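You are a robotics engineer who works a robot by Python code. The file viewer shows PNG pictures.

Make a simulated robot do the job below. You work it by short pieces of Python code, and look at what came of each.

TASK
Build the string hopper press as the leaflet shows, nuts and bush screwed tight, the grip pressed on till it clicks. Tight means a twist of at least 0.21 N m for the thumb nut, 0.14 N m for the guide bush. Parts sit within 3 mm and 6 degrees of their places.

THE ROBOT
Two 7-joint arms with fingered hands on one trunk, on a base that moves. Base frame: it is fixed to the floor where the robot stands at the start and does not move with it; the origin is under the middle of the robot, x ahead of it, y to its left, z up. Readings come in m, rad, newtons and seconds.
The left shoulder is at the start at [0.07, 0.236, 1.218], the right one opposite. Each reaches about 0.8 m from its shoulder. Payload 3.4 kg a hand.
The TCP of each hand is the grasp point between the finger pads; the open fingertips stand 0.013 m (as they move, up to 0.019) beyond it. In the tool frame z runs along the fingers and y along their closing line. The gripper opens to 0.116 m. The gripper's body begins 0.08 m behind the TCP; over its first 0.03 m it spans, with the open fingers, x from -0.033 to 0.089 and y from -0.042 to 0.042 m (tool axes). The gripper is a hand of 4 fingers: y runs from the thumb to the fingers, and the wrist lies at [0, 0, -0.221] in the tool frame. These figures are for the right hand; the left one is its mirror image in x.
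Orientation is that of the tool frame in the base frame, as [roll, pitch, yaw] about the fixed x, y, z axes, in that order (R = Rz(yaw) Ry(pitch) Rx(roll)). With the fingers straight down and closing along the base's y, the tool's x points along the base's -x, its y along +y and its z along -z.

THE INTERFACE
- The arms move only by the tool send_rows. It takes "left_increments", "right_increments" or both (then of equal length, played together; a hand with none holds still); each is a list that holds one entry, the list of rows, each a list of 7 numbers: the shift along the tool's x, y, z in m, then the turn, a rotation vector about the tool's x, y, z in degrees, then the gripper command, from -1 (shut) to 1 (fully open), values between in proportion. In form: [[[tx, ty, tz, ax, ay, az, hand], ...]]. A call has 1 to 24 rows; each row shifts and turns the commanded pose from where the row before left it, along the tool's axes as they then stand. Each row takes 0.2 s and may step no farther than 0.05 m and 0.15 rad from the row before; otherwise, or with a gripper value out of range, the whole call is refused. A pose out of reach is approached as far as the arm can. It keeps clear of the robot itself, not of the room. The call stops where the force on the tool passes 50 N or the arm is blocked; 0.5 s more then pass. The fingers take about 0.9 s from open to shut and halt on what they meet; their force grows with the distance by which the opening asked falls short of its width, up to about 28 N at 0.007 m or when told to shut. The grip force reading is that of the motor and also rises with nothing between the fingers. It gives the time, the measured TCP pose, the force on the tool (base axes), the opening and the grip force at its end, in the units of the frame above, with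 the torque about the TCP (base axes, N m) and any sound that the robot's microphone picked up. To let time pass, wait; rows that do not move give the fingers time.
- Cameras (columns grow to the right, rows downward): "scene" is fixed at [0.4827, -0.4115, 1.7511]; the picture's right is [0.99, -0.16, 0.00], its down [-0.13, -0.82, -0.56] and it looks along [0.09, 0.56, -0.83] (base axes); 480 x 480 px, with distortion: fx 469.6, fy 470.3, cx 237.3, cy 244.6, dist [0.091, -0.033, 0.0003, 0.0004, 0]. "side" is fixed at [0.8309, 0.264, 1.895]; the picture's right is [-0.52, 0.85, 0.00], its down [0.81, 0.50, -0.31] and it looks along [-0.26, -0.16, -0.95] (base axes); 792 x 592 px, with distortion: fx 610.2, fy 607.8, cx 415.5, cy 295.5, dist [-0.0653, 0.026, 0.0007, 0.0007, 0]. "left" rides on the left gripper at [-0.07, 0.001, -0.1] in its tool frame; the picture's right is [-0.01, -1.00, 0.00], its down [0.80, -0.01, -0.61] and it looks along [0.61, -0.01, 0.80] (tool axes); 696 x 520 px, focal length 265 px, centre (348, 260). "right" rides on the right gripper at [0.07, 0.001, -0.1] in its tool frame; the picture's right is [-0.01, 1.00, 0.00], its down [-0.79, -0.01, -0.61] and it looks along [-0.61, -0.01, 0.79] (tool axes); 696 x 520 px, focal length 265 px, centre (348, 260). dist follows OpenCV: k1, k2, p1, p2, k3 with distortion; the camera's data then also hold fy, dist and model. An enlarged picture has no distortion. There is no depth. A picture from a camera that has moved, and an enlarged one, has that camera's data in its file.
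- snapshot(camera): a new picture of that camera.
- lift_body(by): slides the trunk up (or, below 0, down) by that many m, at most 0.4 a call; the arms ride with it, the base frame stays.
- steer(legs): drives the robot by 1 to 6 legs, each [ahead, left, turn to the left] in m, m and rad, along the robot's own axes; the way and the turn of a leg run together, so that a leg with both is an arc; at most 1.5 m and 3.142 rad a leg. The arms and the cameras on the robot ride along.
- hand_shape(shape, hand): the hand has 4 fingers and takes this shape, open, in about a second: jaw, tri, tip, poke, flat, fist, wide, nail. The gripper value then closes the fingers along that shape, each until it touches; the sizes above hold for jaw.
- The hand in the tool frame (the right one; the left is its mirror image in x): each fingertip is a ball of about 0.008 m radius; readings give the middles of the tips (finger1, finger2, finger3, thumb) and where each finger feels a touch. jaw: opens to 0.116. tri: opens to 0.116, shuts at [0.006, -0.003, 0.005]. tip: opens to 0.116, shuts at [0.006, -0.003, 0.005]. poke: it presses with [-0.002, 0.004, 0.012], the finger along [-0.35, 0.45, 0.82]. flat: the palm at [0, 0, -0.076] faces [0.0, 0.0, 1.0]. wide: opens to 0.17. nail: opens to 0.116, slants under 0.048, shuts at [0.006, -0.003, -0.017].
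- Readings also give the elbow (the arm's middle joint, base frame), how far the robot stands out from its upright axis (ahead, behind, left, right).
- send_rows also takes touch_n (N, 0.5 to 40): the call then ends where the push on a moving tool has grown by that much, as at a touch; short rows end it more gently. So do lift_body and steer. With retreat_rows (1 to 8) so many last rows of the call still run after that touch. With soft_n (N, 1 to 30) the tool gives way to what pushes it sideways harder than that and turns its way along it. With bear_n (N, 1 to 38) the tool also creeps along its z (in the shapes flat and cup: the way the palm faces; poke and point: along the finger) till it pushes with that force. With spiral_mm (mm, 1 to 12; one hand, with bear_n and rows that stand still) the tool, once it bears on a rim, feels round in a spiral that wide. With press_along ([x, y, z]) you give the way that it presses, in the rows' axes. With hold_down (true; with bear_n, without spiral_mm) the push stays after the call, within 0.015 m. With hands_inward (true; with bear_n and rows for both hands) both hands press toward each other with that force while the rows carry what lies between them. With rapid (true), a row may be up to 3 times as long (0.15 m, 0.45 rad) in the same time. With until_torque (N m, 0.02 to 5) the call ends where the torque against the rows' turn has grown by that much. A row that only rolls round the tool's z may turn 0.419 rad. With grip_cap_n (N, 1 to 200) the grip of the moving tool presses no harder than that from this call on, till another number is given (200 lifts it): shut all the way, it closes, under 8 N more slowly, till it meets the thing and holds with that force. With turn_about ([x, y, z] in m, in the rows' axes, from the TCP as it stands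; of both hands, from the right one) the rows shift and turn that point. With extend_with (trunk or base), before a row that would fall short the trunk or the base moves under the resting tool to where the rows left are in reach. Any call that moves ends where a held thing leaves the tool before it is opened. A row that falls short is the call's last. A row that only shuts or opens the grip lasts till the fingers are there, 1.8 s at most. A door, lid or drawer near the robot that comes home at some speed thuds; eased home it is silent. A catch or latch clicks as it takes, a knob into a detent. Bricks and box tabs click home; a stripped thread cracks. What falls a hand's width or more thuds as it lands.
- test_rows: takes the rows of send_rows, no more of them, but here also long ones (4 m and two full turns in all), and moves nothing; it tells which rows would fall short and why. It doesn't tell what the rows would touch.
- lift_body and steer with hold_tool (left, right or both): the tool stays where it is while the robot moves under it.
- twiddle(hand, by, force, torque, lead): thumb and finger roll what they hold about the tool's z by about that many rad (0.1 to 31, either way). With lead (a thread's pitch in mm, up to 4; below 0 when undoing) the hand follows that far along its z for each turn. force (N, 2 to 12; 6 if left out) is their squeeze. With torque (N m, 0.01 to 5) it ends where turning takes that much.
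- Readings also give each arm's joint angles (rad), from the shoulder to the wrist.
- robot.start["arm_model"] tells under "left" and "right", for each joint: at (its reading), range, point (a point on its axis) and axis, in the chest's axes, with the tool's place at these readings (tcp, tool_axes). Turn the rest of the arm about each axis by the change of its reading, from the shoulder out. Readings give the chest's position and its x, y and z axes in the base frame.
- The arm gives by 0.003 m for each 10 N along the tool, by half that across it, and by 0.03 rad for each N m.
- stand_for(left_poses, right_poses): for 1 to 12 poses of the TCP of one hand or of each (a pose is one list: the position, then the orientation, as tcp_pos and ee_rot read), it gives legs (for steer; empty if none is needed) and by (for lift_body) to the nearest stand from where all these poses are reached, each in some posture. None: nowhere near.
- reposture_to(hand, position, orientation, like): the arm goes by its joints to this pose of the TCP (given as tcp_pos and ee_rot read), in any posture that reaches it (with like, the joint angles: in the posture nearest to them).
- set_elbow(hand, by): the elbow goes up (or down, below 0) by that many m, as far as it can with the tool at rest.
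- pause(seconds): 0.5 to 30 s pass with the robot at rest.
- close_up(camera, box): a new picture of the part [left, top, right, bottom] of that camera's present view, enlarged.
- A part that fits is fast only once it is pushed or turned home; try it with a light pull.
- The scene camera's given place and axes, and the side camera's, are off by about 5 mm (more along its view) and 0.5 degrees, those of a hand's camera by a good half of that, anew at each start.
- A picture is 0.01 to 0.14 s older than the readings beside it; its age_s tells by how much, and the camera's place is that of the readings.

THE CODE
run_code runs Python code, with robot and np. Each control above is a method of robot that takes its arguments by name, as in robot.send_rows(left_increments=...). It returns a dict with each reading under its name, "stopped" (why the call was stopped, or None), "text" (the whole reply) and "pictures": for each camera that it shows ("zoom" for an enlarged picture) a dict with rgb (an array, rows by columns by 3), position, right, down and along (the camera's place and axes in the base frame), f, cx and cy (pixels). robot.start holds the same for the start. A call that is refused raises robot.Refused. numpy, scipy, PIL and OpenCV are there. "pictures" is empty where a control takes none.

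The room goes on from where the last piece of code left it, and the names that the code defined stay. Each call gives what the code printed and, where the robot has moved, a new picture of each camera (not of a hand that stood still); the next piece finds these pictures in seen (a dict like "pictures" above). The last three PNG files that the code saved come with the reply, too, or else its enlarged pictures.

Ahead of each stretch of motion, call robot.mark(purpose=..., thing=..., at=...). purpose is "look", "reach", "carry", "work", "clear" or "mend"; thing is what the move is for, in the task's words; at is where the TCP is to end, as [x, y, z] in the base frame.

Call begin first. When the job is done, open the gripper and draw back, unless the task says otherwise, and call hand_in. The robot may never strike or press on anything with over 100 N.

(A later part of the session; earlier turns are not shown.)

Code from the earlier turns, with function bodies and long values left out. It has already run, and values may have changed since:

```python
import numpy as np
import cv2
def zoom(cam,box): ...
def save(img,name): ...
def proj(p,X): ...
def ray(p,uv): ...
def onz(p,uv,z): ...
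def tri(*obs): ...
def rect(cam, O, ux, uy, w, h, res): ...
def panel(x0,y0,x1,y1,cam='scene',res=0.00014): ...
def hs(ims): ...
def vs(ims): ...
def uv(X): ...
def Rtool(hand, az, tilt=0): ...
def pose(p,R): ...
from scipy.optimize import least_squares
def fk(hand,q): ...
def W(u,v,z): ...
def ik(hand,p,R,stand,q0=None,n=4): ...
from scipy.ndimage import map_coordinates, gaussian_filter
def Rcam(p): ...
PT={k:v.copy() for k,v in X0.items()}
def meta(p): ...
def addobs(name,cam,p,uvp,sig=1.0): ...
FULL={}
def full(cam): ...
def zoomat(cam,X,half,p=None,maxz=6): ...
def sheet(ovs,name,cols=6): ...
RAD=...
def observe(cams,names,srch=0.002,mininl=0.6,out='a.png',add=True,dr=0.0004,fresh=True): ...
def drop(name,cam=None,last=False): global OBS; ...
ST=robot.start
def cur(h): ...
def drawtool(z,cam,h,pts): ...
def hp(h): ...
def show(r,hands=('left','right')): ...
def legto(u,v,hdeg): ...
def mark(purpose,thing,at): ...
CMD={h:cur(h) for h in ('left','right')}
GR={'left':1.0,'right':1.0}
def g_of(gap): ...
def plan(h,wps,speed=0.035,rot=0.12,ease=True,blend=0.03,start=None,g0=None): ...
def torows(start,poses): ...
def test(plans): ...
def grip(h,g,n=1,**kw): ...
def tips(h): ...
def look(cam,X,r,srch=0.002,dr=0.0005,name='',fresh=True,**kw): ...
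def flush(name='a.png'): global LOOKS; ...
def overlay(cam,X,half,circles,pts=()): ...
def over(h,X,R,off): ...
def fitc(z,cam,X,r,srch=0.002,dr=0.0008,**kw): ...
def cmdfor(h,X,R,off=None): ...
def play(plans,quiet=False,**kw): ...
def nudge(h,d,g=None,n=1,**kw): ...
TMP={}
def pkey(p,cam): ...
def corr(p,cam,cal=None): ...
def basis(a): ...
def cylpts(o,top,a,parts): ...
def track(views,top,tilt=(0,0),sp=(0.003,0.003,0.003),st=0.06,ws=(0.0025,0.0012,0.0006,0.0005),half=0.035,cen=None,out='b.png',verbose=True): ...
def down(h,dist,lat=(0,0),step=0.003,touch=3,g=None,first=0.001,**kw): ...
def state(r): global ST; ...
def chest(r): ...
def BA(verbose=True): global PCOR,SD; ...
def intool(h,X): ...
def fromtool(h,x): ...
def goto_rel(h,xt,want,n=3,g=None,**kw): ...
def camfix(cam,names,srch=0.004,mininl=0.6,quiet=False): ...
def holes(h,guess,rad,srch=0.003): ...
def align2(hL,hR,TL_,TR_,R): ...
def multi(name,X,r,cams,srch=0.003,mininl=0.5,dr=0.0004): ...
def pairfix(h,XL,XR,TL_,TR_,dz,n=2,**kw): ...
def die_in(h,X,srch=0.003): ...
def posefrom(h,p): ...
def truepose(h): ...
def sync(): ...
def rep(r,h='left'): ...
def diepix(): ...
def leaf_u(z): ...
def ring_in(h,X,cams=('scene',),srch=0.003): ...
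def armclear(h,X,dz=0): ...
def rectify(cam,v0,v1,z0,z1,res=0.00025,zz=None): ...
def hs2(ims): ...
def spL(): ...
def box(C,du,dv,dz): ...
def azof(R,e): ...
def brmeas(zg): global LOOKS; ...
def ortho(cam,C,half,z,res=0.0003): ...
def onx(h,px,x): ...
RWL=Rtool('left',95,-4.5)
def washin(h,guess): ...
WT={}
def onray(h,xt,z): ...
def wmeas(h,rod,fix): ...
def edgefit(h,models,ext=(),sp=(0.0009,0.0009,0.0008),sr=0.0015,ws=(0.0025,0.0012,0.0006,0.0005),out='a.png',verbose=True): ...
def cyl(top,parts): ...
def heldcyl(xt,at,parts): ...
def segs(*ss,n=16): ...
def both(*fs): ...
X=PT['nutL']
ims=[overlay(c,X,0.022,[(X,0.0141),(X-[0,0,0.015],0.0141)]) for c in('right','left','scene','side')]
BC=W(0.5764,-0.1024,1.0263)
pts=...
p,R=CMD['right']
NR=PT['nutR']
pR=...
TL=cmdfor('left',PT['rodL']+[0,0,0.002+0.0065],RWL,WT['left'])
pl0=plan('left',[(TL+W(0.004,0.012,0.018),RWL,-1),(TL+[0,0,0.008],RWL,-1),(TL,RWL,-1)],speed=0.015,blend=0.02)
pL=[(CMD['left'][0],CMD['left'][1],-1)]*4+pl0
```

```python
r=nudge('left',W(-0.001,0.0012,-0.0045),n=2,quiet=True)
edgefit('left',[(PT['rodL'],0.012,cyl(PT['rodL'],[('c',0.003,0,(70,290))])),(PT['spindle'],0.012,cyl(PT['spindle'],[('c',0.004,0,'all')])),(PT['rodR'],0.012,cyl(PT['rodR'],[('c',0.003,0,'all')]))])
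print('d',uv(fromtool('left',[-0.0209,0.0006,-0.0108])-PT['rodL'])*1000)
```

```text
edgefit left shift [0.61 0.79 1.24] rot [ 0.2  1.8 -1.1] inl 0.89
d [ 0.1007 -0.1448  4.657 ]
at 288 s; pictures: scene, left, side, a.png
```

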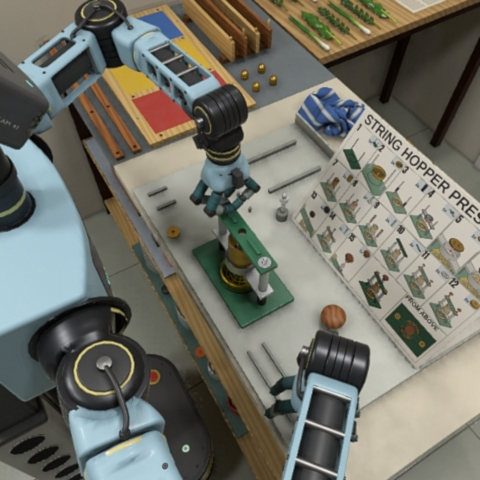

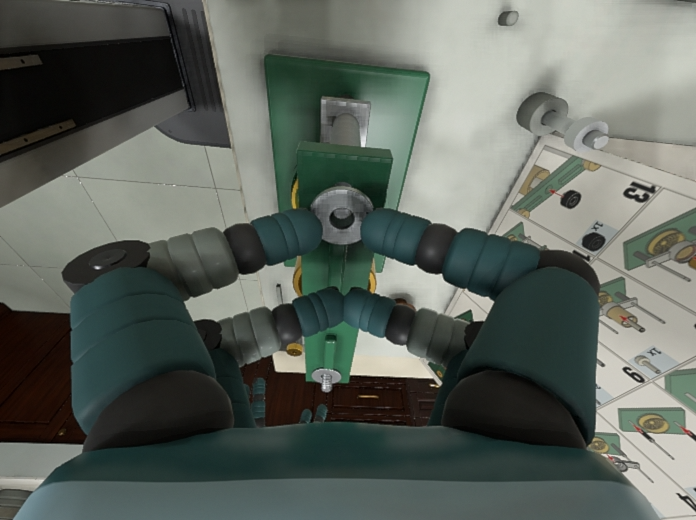

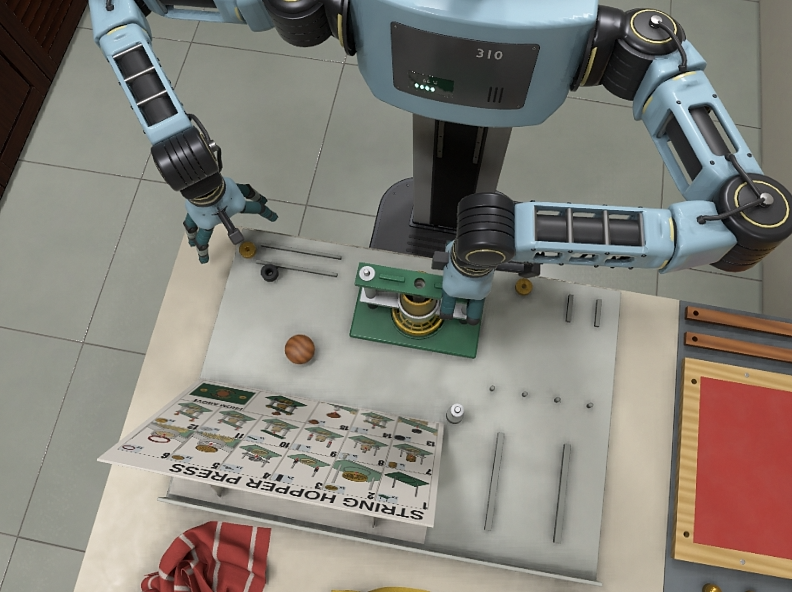

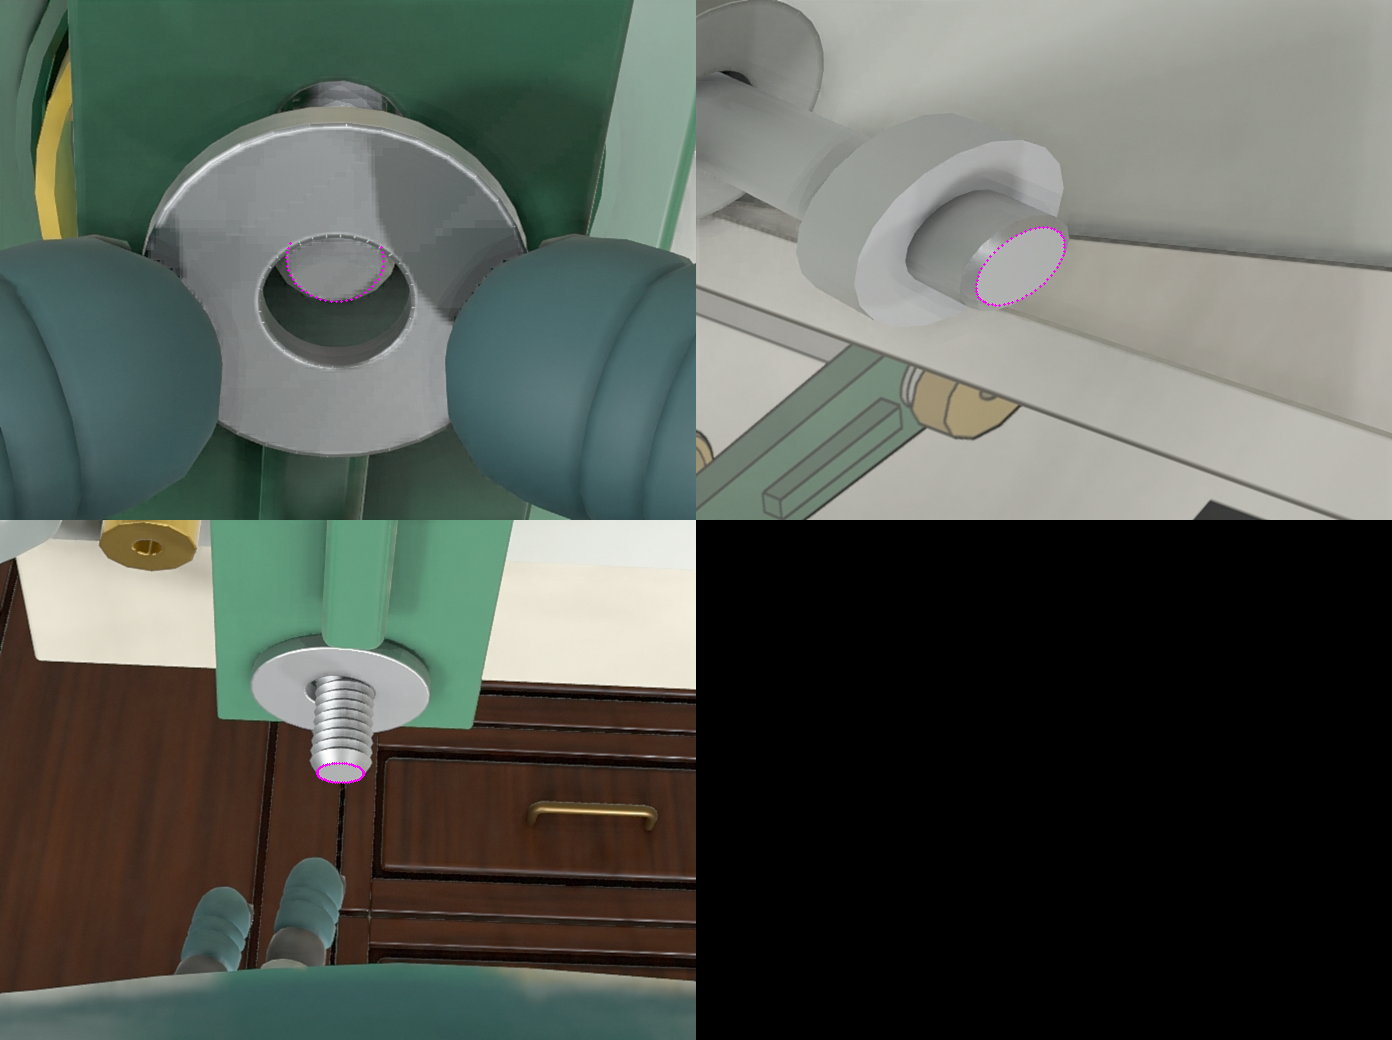

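```python
z0=CMD['left'][0][2]
r=down('left',0.0125,step=0.0025,touch=2.5,first=0.001)
print(z0-CMD['left'][0][2])
if z0-CMD['left'][0][2]>0.009:
    mark('clear','washer',CMD['left'][0]+[0,0,0.03])
    r=grip('left',g_of(0.026))
full('left')
save(hs([overlay('left',PT['rodL'],0.025,[]),overlay('scene',PT['rodL'],0.025,[])]),'b.png')
camfix('right',['nutR','bush'])
save(hs([ortho('right',PT['nutR'],0.06,0.869,0.0002),ortho('side',PT['nutR'],0.06,0.869,0.0002)]),'a.png')
```

```text
t=289.9 stopped=None
 left uvz=[ 0.5775 -0.0444  1.0215] lean=[ 0.1  -4.24] F=[-0.8  0.9  0.1] M=[-0.   -0.01 -0.03] gap=0.0074 gf=8.1 q=[ 1.66  0.59 -1.58  2.02 -1.48  1.5   1.52]
 left_touch: [[-0.0205, 0.0113, -0.0091], -, -, [-0.0183, -0.0114, -0.0085]]
 left joints allow a turn about the tool's z of: [4.538, -1.396]
 err left [-0.1  1.4  0.8] [ 0.05  0.2  -0.02]
0.010641708986932619
t=291.3 stopped=None
 left uvz=[ 0.5775 -0.045   1.0213] lean=[ 0.22 -4.23] F=[-0.2 -0.2 -0.3] M=[ 0.   -0.02  0.  ] gap=0.0261 gf=0.1 q=[ 1.66  0.59 -1.58  2.02 -1.49  1.5   1.52]
 left_mean force: [0.08, 0.51, 0.47]
 right_mean force: [-0.29, -0.11, 0.17]
 left joints allow a turn about the tool's z of: [4.538, -1.396]
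 err left [-0.4 -1.6 -1.3] [ 0.03  0.09 -0.07]
camfix: nothing
at 291 s; pictures: scene, left, side, b.png, a.png
```

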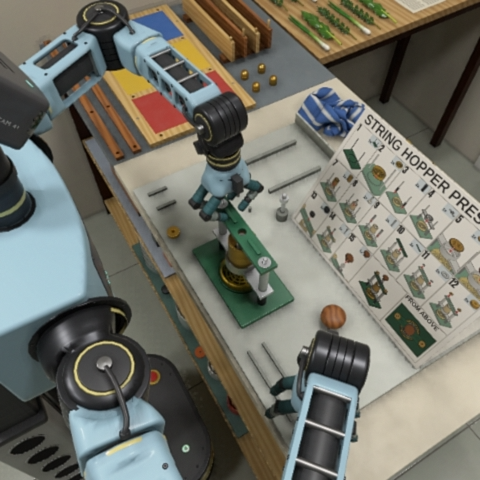

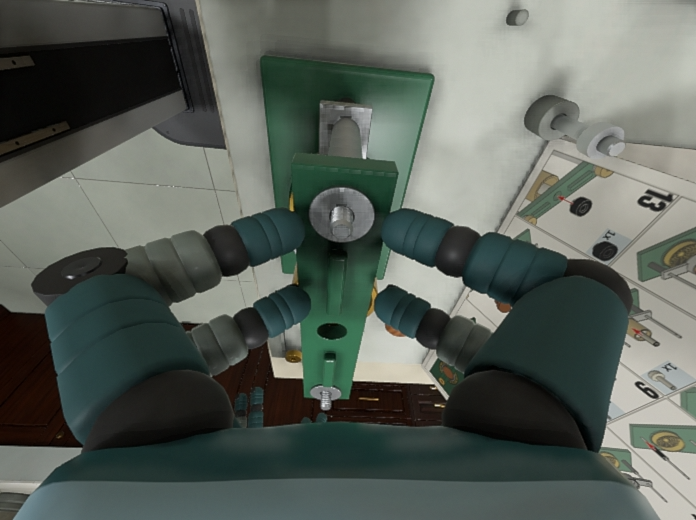

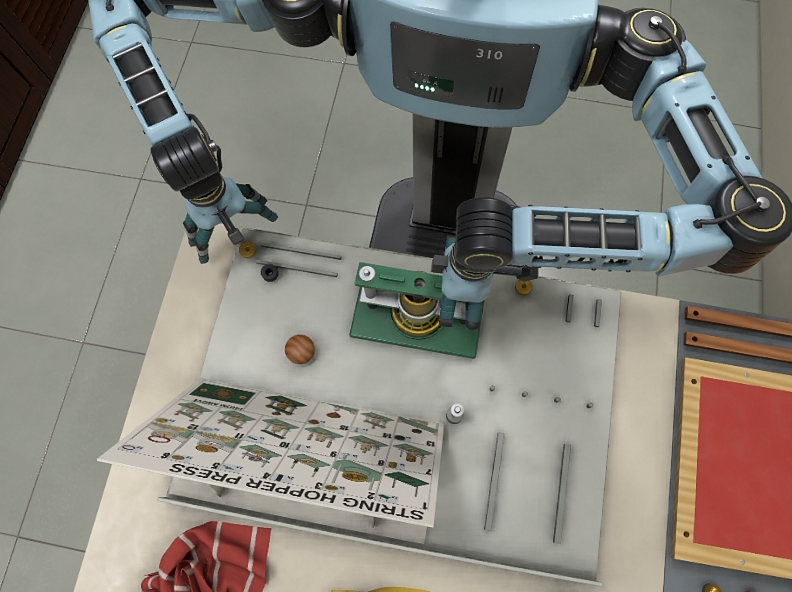

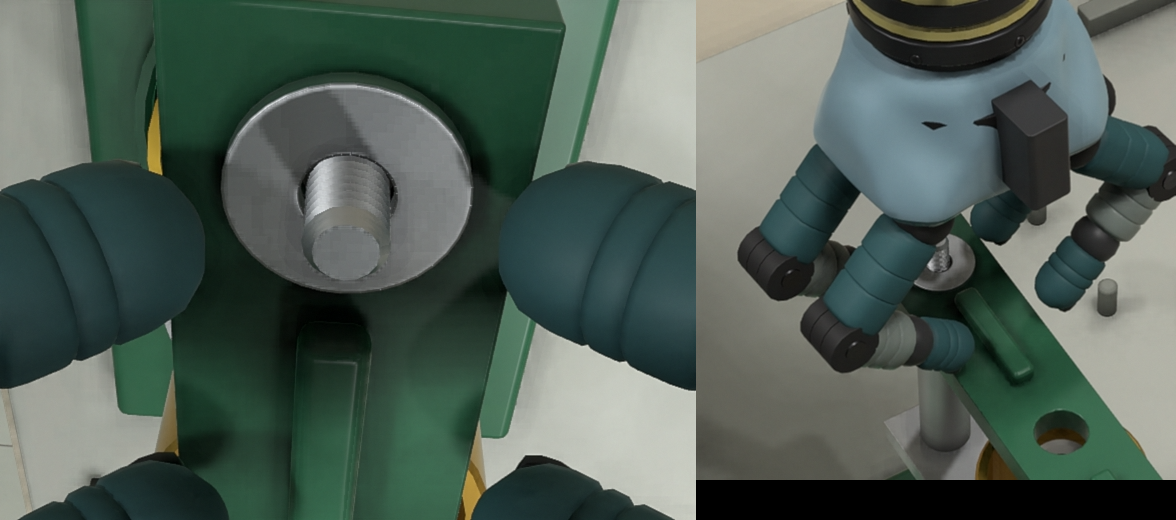

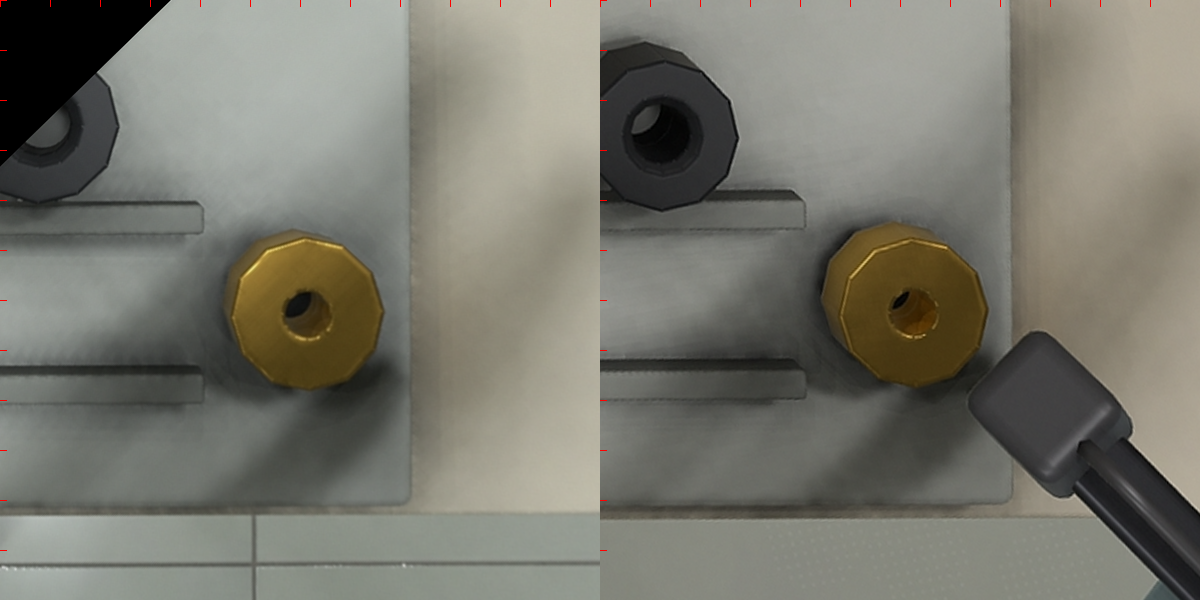

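```python
r=state(robot.hand_shape(shape='jaw',hand='right'));GR['right']=1.0;sync()
LOOKS=[]
for k,cams in(('nutR',['right','side']),('nutL',['scene','side'])):
    for c in cams:
        full(c);top,ax=track({c:[('c',0.0141,0,'all')]},PT[k],sp=(0.004,0.004,0.0001),st=0.001,half=0.025,out=None,verbose=False);print(k,c,uv(top-PT[k])*1000)
RN=Rtool('right',46)
p,R=CMD['left']
TN=np.r_[PT['nutR'][:2],0.8772-0.004+0.005]
mark('reach','thumb nut',TN)
pR=plan('right',[(TN+[0,0,0.045],RN,g_of(0.04)),(TN+[0,0,0.021],RN,g_of(0.028))],speed=0.011,blend=0.02)
pL=plan('left',[(p+[0,0,0.034],Rtool('left',97,-3),g_of(0.034)),(W(0.535,0.06,1.055),Rtool('left',122),g_of(0.07)),(np.r_[PT['nutL'][:2],0.98]+W(0,0.01,0),Rtool('left',135),1.0)],speed=0.028,rot=0.12,blend=0.02)
for a in pL: print(uv(a[0]),end=' ')
print(len(pR),len(pL));test({'left':pL,'right':pR})
print(ik('left',np.r_[PT['nutL'][:2],0.878],Rtool('left',135),(0.188,-0.093,-0.4,1.218)))
```

```text
nutR right [-0.8505  0.2562  0.0294]
nutR side [-0.0826 -0.0579  0.0016]
nutL scene [-0.479  -0.1291  0.0032]
nutL side [-0.8002 -0.0329  0.0017]
[ 0.578  -0.0438  1.0363] [ 0.5746 -0.0356  1.055 ] [ 0.5645 -0.0112  1.056 ] [0.5539 0.0144 1.0556] [0.5433 0.04   1.0553] [0.5322 0.0598 1.0477] [0.5203 0.0682 1.0257] [0.5083 0.0749 1.0016] [0.5005 0.0793 0.986 ] [0.4975 0.081  0.98  ] 8 10
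left (10 rows): every row is in reach
left fingertips at the last pose, as now bent (base frame): [[0.408, 0.245, 0.994], [0.443, 0.23, 0.994], [0.46, 0.268, 0.994], [0.425, 0.284, 0.994]]
right (8 rows): every row is in reach
right fingertips at the last pose, as now bent (base frame): [[0.706, -0.218, 0.896], [0.692, -0.253, 0.897], [0.57, -0.202, 0.896], [0.584, -0.168, 0.896]]
(np.float64(0.0), array([ 0.95,  1.01, -1.41,  2.34, -2.05,  1.53,  2.11]))
at 292 s; pictures: scene, side, 1658_zoom.png, 1661_zoom.png, 1664_zoom.png
```

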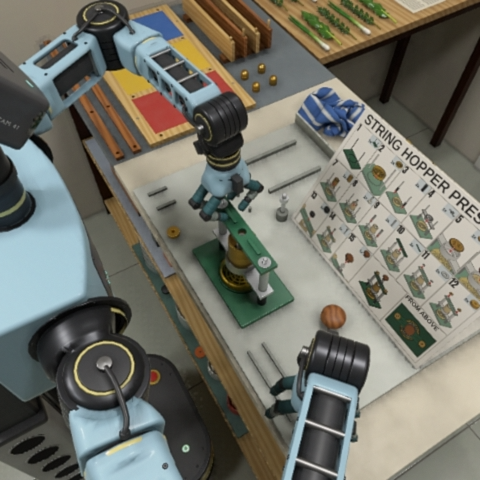

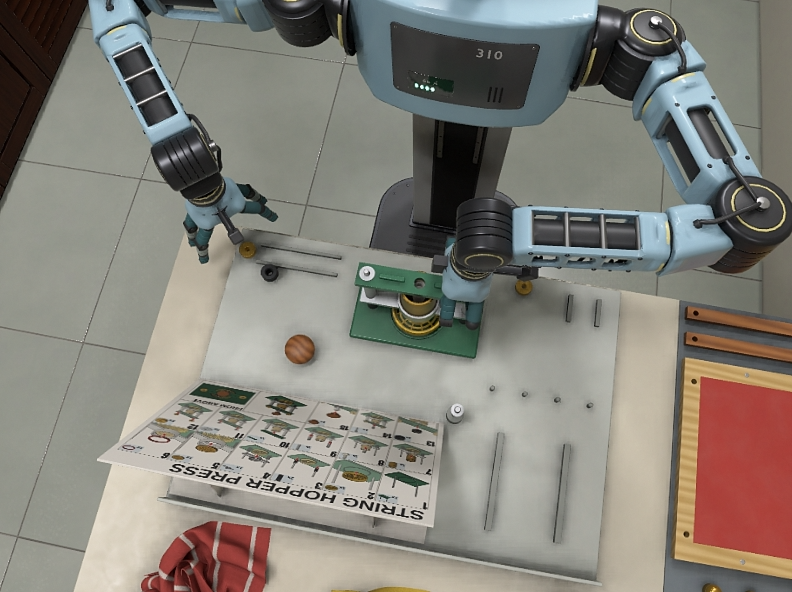

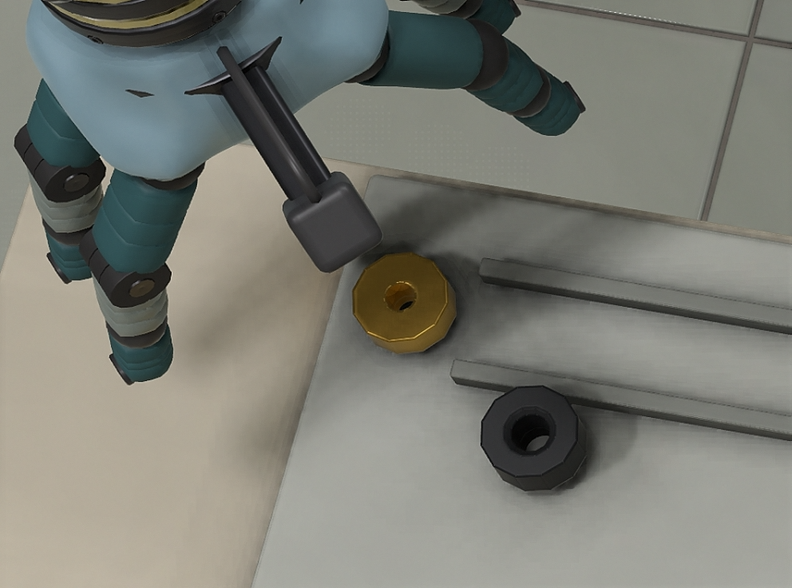

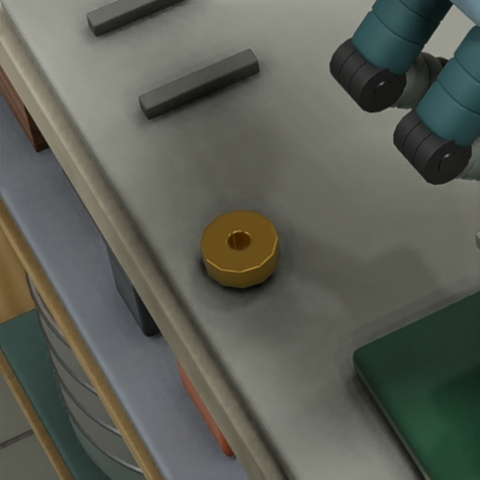

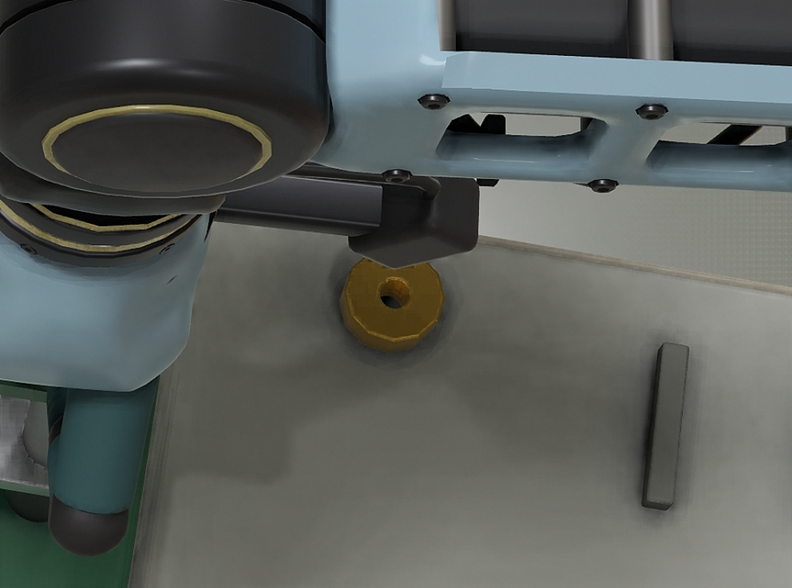

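```python
r=play({'left':pL,'right':pR})
NP=[('c',0.01405,0,'all'),('c',0.0045,0,'all')]
def nutfix(h,k,extra=()):
    edgefit(h,[(PT[k],0.02,cyl(PT[k],NP[:1]))]+[(PT[e],RAD[e]+0.006,cyl(PT[e],[('c',RAD[e],0,'all')])) for e in extra])
    xt=intool(h,PT[k]);print(k,'in tool',xt);return xt
xt=nutfix('right','nutR',['bush'])
```

```text
t=294.7 stopped=None
 left uvz=[0.4983 0.0818 0.9761] lean=[ 0.18 -0.31] F=[-0.  -0.3 -0.2] M=[-0.02 -0.02  0.  ] gap=0.116 gf=0.1 q=[ 1.58  1.12 -1.67  2.49 -1.64  1.51  2.17]
 right uvz=[ 0.5183 -0.4271  0.9019] lean=[-0.26 -0.14] F=[ 0.6 -0.8  0.2] M=[-0.03  0.    0.02] gap=0.0284 gf=0.0 q=[ 1.24  1.57 -1.59  2.29 -1.8   1.32 -1.63]
 left joints allow a turn about the tool's z of: [5.061, -0.698]
 right joints allow a turn about the tool's z of: [4.538, -1.222]
 err left [ 0.8  0.8 -3.9] [-0.31 -0.18 -0.22]
 err right [1.  0.1 2.7] [-0.14  0.26 -0.  ]
edgefit right shift [ 2.64  1.92 -0.64] rot [-15.8   0.3  -0.1] inl 0.69
nutR in tool [-0.0017 -0.0009  0.0235]
at 295 s; pictures: scene, right, left, side, a.png
```

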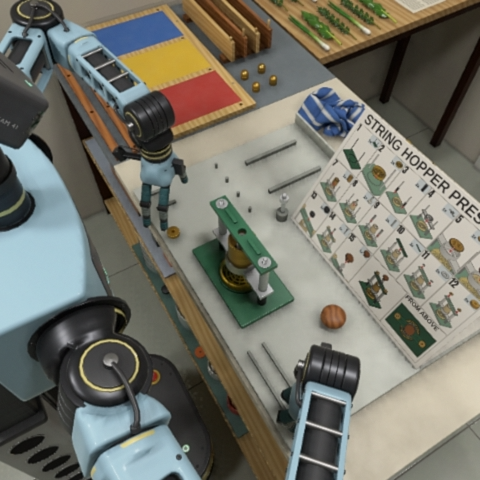

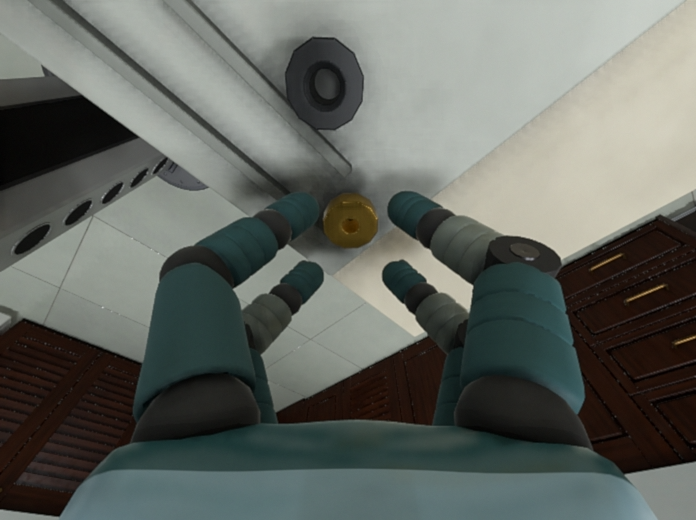

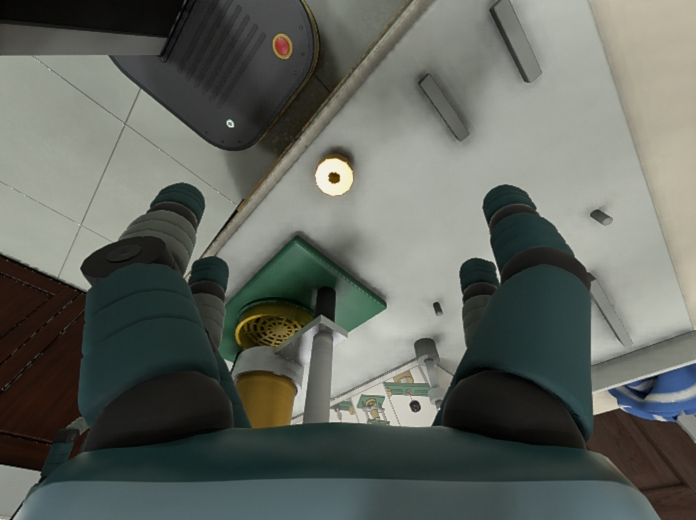

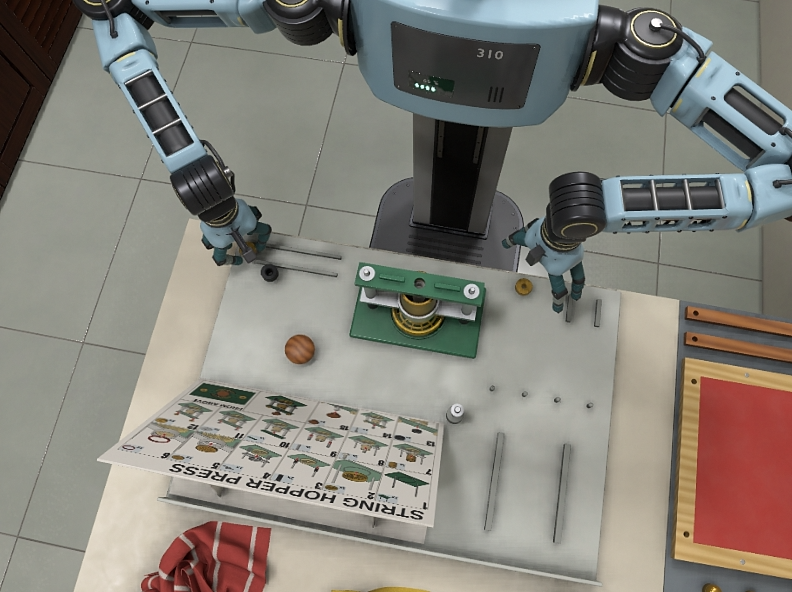

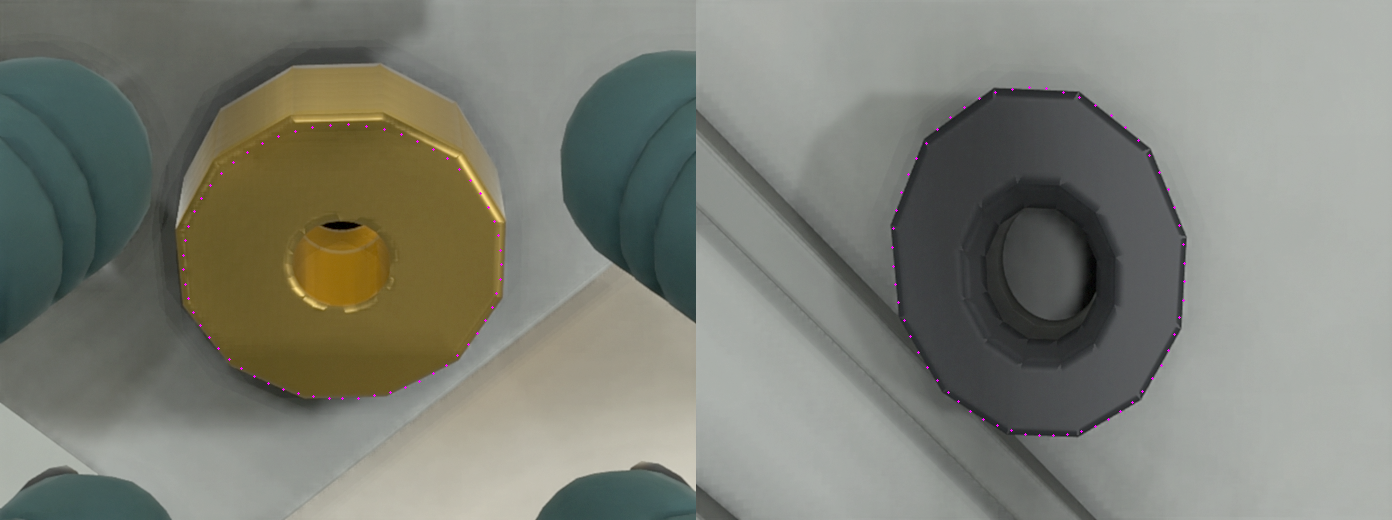

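```python
def polypts(o,top,a,ph,Rv,H,e1=None,which='sil',n=5):
    if e1 is None: e1=W(1,0,0)
    e1=e1-a*(e1@a);e1/=np.linalg.norm(e1);e2=np.cross(a,e1);P=[];T=[]
    for i in range(12):
        t0,t1=ph+i*np.pi/6,ph+(i+1)*np.pi/6
        v0=Rv*(np.cos(t0)*e1+np.sin(t0)*e2);v1=Rv*(np.cos(t1)*e1+np.sin(t1)*e2);m=(v0+v1)/2;nn=m/np.linalg.norm(m)
        vis=VIS[i] if VIS is not None else (o-top-m)@nn>0
        d=(H if vis else 0.0004)
        s=np.linspace(0.15,0.85,n)[:,None];P.append(top-a*d+v0+(v1-v0)*s);T.append(np.tile((v1-v0)/np.linalg.norm(v1-v0),(n,1)))
    return np.vstack(P),np.vstack(T)
VIS=None
def edges(pc,P,T,D,w):
    Gx,Gy,mm=D
    q=proj(pc,P);t=proj(pc,P+T*1e-4)-q;t/=np.linalg.norm(t,axis=1)[:,None];n=np.stack([-t[:,1],t[:,0]],1)
    s=np.linspace(-1,1,61)*max(w/mm,2.5);xs=q[:,:1]+n[:,:1]*s;ys=q[:,1:]+n[:,1:]*s
    GX=[map_coordinates(Gx[...,c],[ys,xs],order=1) for c in range(3)];GY=[map_coordinates(Gy[...,c],[ys,xs],order=1) for c in range(3)]
    gn=np.sqrt(sum((a*n[:,:1]+b*n[:,1:])**2 for a,b in zip(GX,GY)));gt=np.sqrt(sum((a*t[:,:1]+b*t[:,1:])**2 for a,b in zip(GX,GY)))
    g=np.sqrt(np.maximum(gn-1.5*gt,0))*(1-0.4*np.linspace(-1,1,61)**2);j=g.argmax(1);i=np.arange(len(j));ok=(j>0)&(j<60)&(gn[i,j]>1.0)&(g[i,j]>0.5)
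    return np.stack([xs[i,j],ys[i,j]],1),n,ok
def prepimg(z,cam,X,brass=False):
    pc=corr(z,cam);F=np.sqrt(z['rgb'].astype(np.float32)+8)*16;mm=((X-pc['position'])@pc['along'])/pc['f'];sg=max(1.0,0.00012/mm)
    if brass:
        c=z['rgb'].astype(np.float32);s=np.clip((c[...,0]-c[...,2])/(c[...,0]+c[...,2]+20),0,0.25)*400;F=np.stack([s,s,s],-1)
    return gaussian_filter(F,(sg,sg,0),order=(0,1,0))*sg,gaussian_filter(F,(sg,sg,0),order=(1,0,0))*sg,mm
def polyfit(cams,top,Rv,H,sig=(0.003,0.003,0.002,0.0005,0.002,1e-4),brass=True,out='a.png',ph=None,tilt=(0,0),fresh=True,verbose=True):
    D={}
    for c in cams:
        if fresh: full(c)
        z=zoomat(c,top,0.024);D[c]=(z,corr(z,c),prepimg(z,c,top,brass))
    best=None
    for p0 in (np.radians([0,10,20]) if ph is None else [ph]):
        x0=np.r_[top,Rv,H,tilt,p0];x=x0.copy();S=np.r_[sig[:5],sig[5],sig[5],1.0]
        ax=lambda x:np.r_[x[5],x[6],1]/np.linalg.norm([x[5],x[6],1])
        mod=lambda c,x:polypts(D[c][1]['position'],x[:3],ax(x),x[7],x[3],x[4])
        for w in(0.003,0.0015,0.001,0.0006,0.0005):
            M={c:edges(D[c][1],*mod(c,x),D[c][2],w) for c in cams}
            def f(x):
                r=[(((proj(D[c][1],mod(c,x)[0])-M[c][0])*M[c][1]).sum(1)*D[c][2][2]/max(0.00015,0.6*D[c][2][2]))[M[c][2]] for c in cams]
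                return np.r_[np.concatenate(r),(x-x0)/S*2]
            s=least_squares(f,x,x_scale=[1e-3]*5+[.02,.02,.05],loss='cauchy',f_scale=max(1.0,w/0.0008));x=s.x
        inl=(np.abs(s.fun[:-8])<1.2).sum()/(60*len(cams))
        if best is None or inl>best[0]: best=(inl,x.copy())
    inl,x=best;ims=[]
    for c in cams:
        im=(255*(D[c][0]['rgb']/255.)**0.7).astype(np.uint8)
        for q in proj(D[c][1],mod(c,x)[0]): cv2.circle(im,(int(round(q[0])),int(round(q[1]))),1,(255,0,255),-1)
        ims.append(im)
    if out: save(hs2(ims),out)
    if verbose: print('poly top',uv(x[:3]),'Rv %.2f H %.2f ph %.1f'%(x[3]*1000,x[4]*1000,np.degrees(x[7])%30),'tilt',np.round(np.degrees(uv(ax(x))[:2]),1),'inl %.2f'%inl)
    return x
TMP.pop(pkey(FULL['right'],'right'),None)
xL=polyfit(['left','side','scene'],PT['nutL'],0.0148,0.011,out='a.png')
xR=polyfit(['right'],np.r_[PT['nutR'][:2],xL[2]],xL[3],xL[4],sig=(0.003,0.003,0.0007,0.0002,0.002,1e-4),out='b.png')
print(intool('right',xR[:3]))
xB=polyfit(['right','side'],PT['bush'],0.0148,0.011,brass=False,out='c.png')
```

```text
poly top [0.4967 0.0717 0.8748] Rv 15.01 H 9.99 ph 6.5 tilt [0. 0.] inl 0.65
poly top [ 0.5154 -0.4281  0.8749] Rv 15.17 H 9.77 ph 2.2 tilt [-0.  0.] inl 1.00
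[-0.0024 -0.001   0.0253]
poly top [ 0.5526 -0.376   0.88  ] Rv 15.19 H 12.82 ph 28.5 tilt [-0.  0.] inl 0.62
at 295 s; pictures: a.png, b.png, c.png
```

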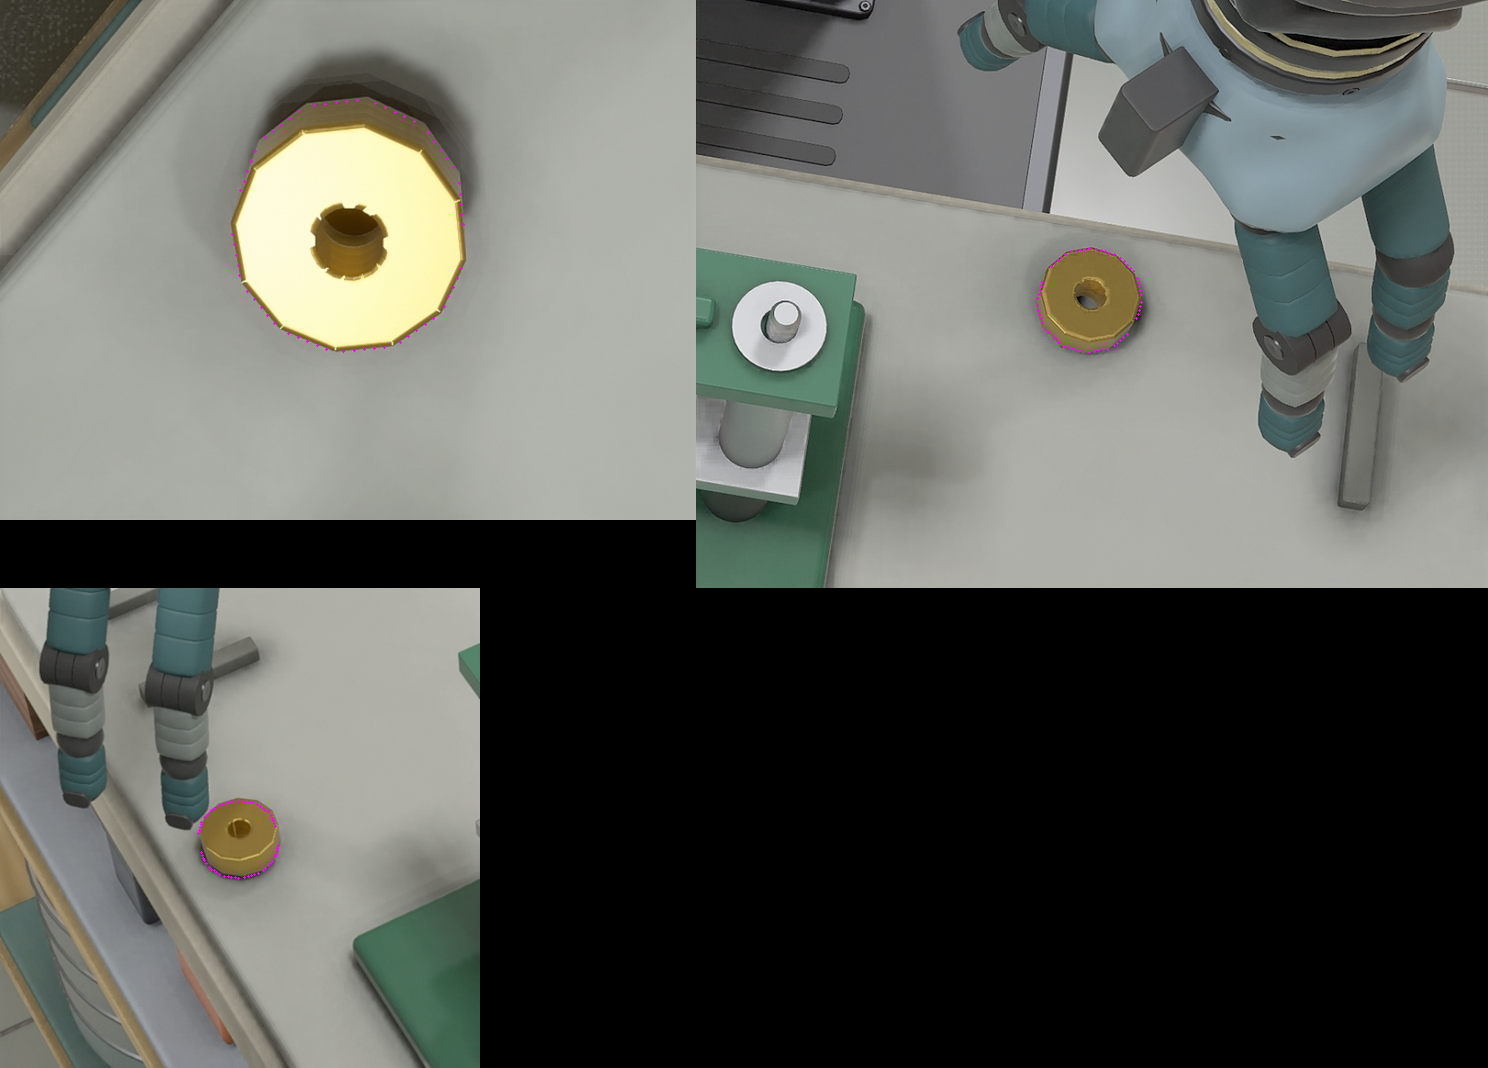

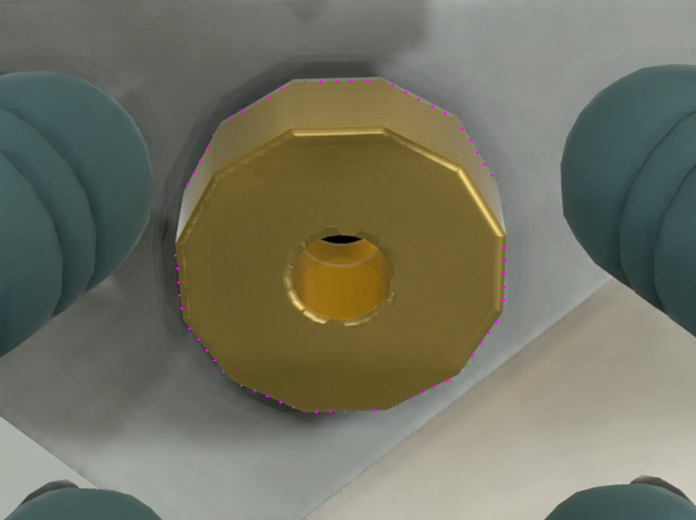

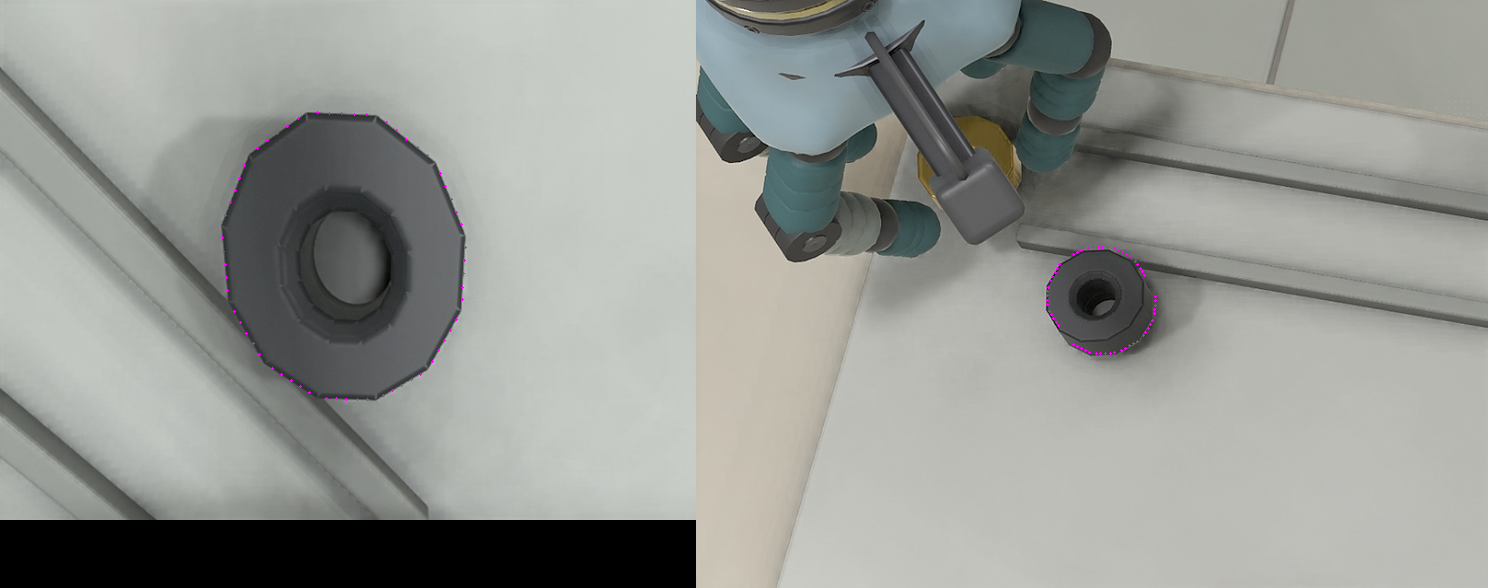

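```python
xL=polyfit(['side','scene'],PT['nutL'],0.015,0.010,sig=(0.003,0.003,0.002,0.0001,0.002,1e-4),out=None)
def nutin(h,X,ph=None,brass=True,H=0.0097,out='b.png',sz=0.0015,st=1e-4):
    x=polyfit([h],X,0.015,H,sig=(0.003,0.003,sz,0.00003,0.0003,st),out=out,ph=ph,brass=brass)
    xt=intool(h,x[:3]);print('in tool',np.round(xt*1000,2));return xt,x
xt,x=nutin('right',PT['nutR'])
r=goto_rel('right',xt,[0,0,0.0014],n=4,g=g_of(0.022),touch_n=4)
xt,x=nutin('right',PT['nutR'],ph=x[7])
```

```text
poly top [0.4973 0.0711 0.8772] Rv 14.98 H 10.79 ph 5.9 tilt [-0. -0.] inl 0.95
poly top [ 0.516  -0.4275  0.8764] Rv 15.00 H 9.67 ph 2.1 tilt [-0.  0.] inl 1.00
in tool [-1.54 -0.99 23.83]
t=296.1 stopped=None
 right uvz=[ 0.5159 -0.4276  0.8784] lean=[-0.26 -0.14] F=[0.3 0.3 1.3] M=[-0.06 -0.03  0.  ] gap=0.0217 gf=0.0 q=[ 1.19  1.54 -1.62  2.26 -1.86  1.26 -1.62]
 right joints allow a turn about the tool's z of: [4.538, -1.396]
 err right [-0.1 -0.1  0.6] [ 0.1   0.03 -0.03]
poly top [ 0.5164 -0.4273  0.8762] Rv 15.00 H 9.70 ph 2.4 tilt [-0.  0.] inl 1.00
in tool [-0.3  -0.01  1.2 ]
at 296 s; pictures: scene, right, side, b.png
```

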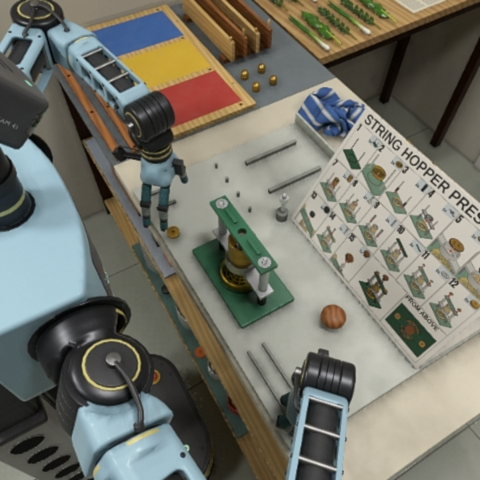

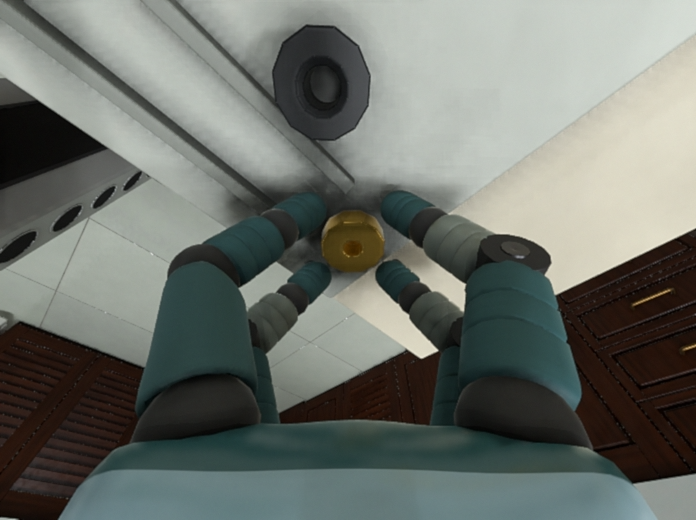

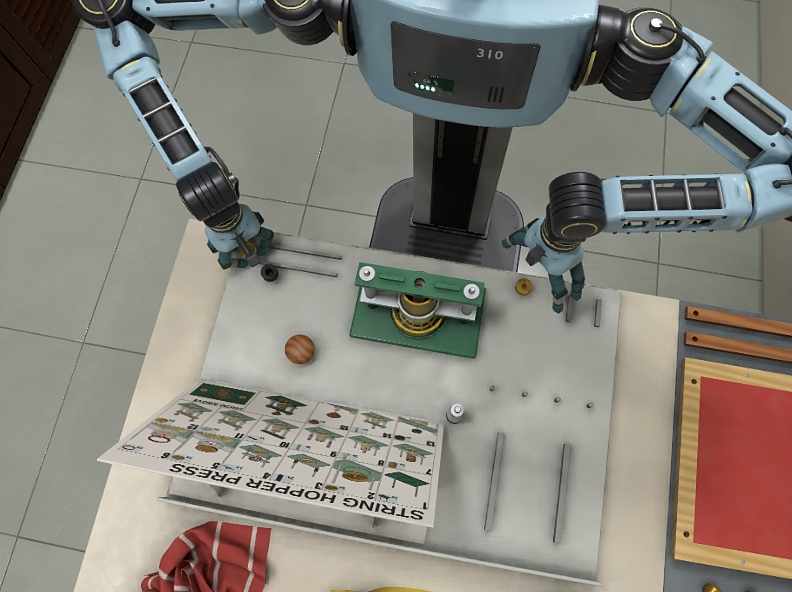

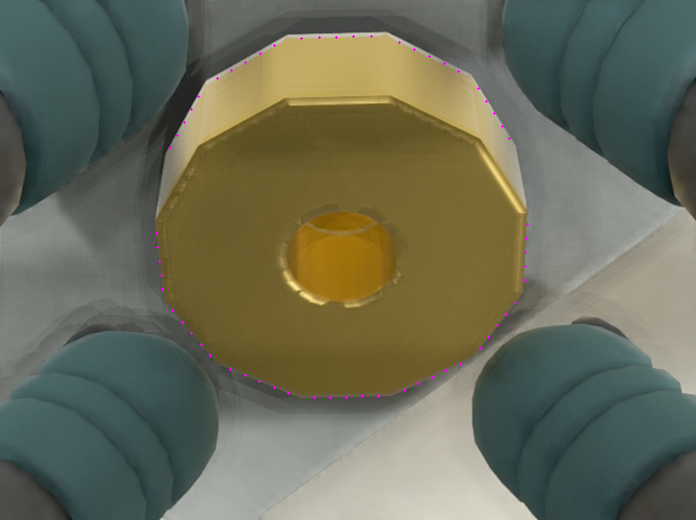

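```python
r=grip('right',-1,n=2,grip_cap_n=18)
print(ST['right_fingertips'])
xt,x=nutin('right',PT['nutR'],ph=x[7],st=0.05)
```

```text
t=297.7 stopped=None
 right uvz=[ 0.5159 -0.4287  0.8787] lean=[-0.26 -0.14] F=[-2.5 -2.3  0.4] M=[-0.    0.05  0.02] gap=0.0 gf=17.4 q=[ 1.19  1.55 -1.62  2.26 -1.86  1.26 -1.62]
 left_mean force: [-0.08, -0.08, 0.02]
 right_mean force: [-0.11, -0.37, 0.47]
 right_touch: [[0.014, 0.0007, 0.0035], -, -, [0.0176, -0.0014, 0.0045]]
 right joints allow a turn about the tool's z of: [4.538, -1.396]
 err right [-0.7 -1.6  1.3] [ 0.   -0.05 -0.01]
[[0.0188, 0.0029, 0.0035], [-0.0191, 0.0006, 0.0016], [-0.0186, -0.0056, 0.0024], [0.0203, -0.0015, 0.0033]]
poly top [ 0.5166 -0.4273  0.8846] Rv 15.00 H 9.71 ph 1.1 tilt [-14.1 -23. ] inl 0.37
in tool [ 0.32  0.42 -6.88]
at 298 s; pictures: scene, right, side, b.png
```

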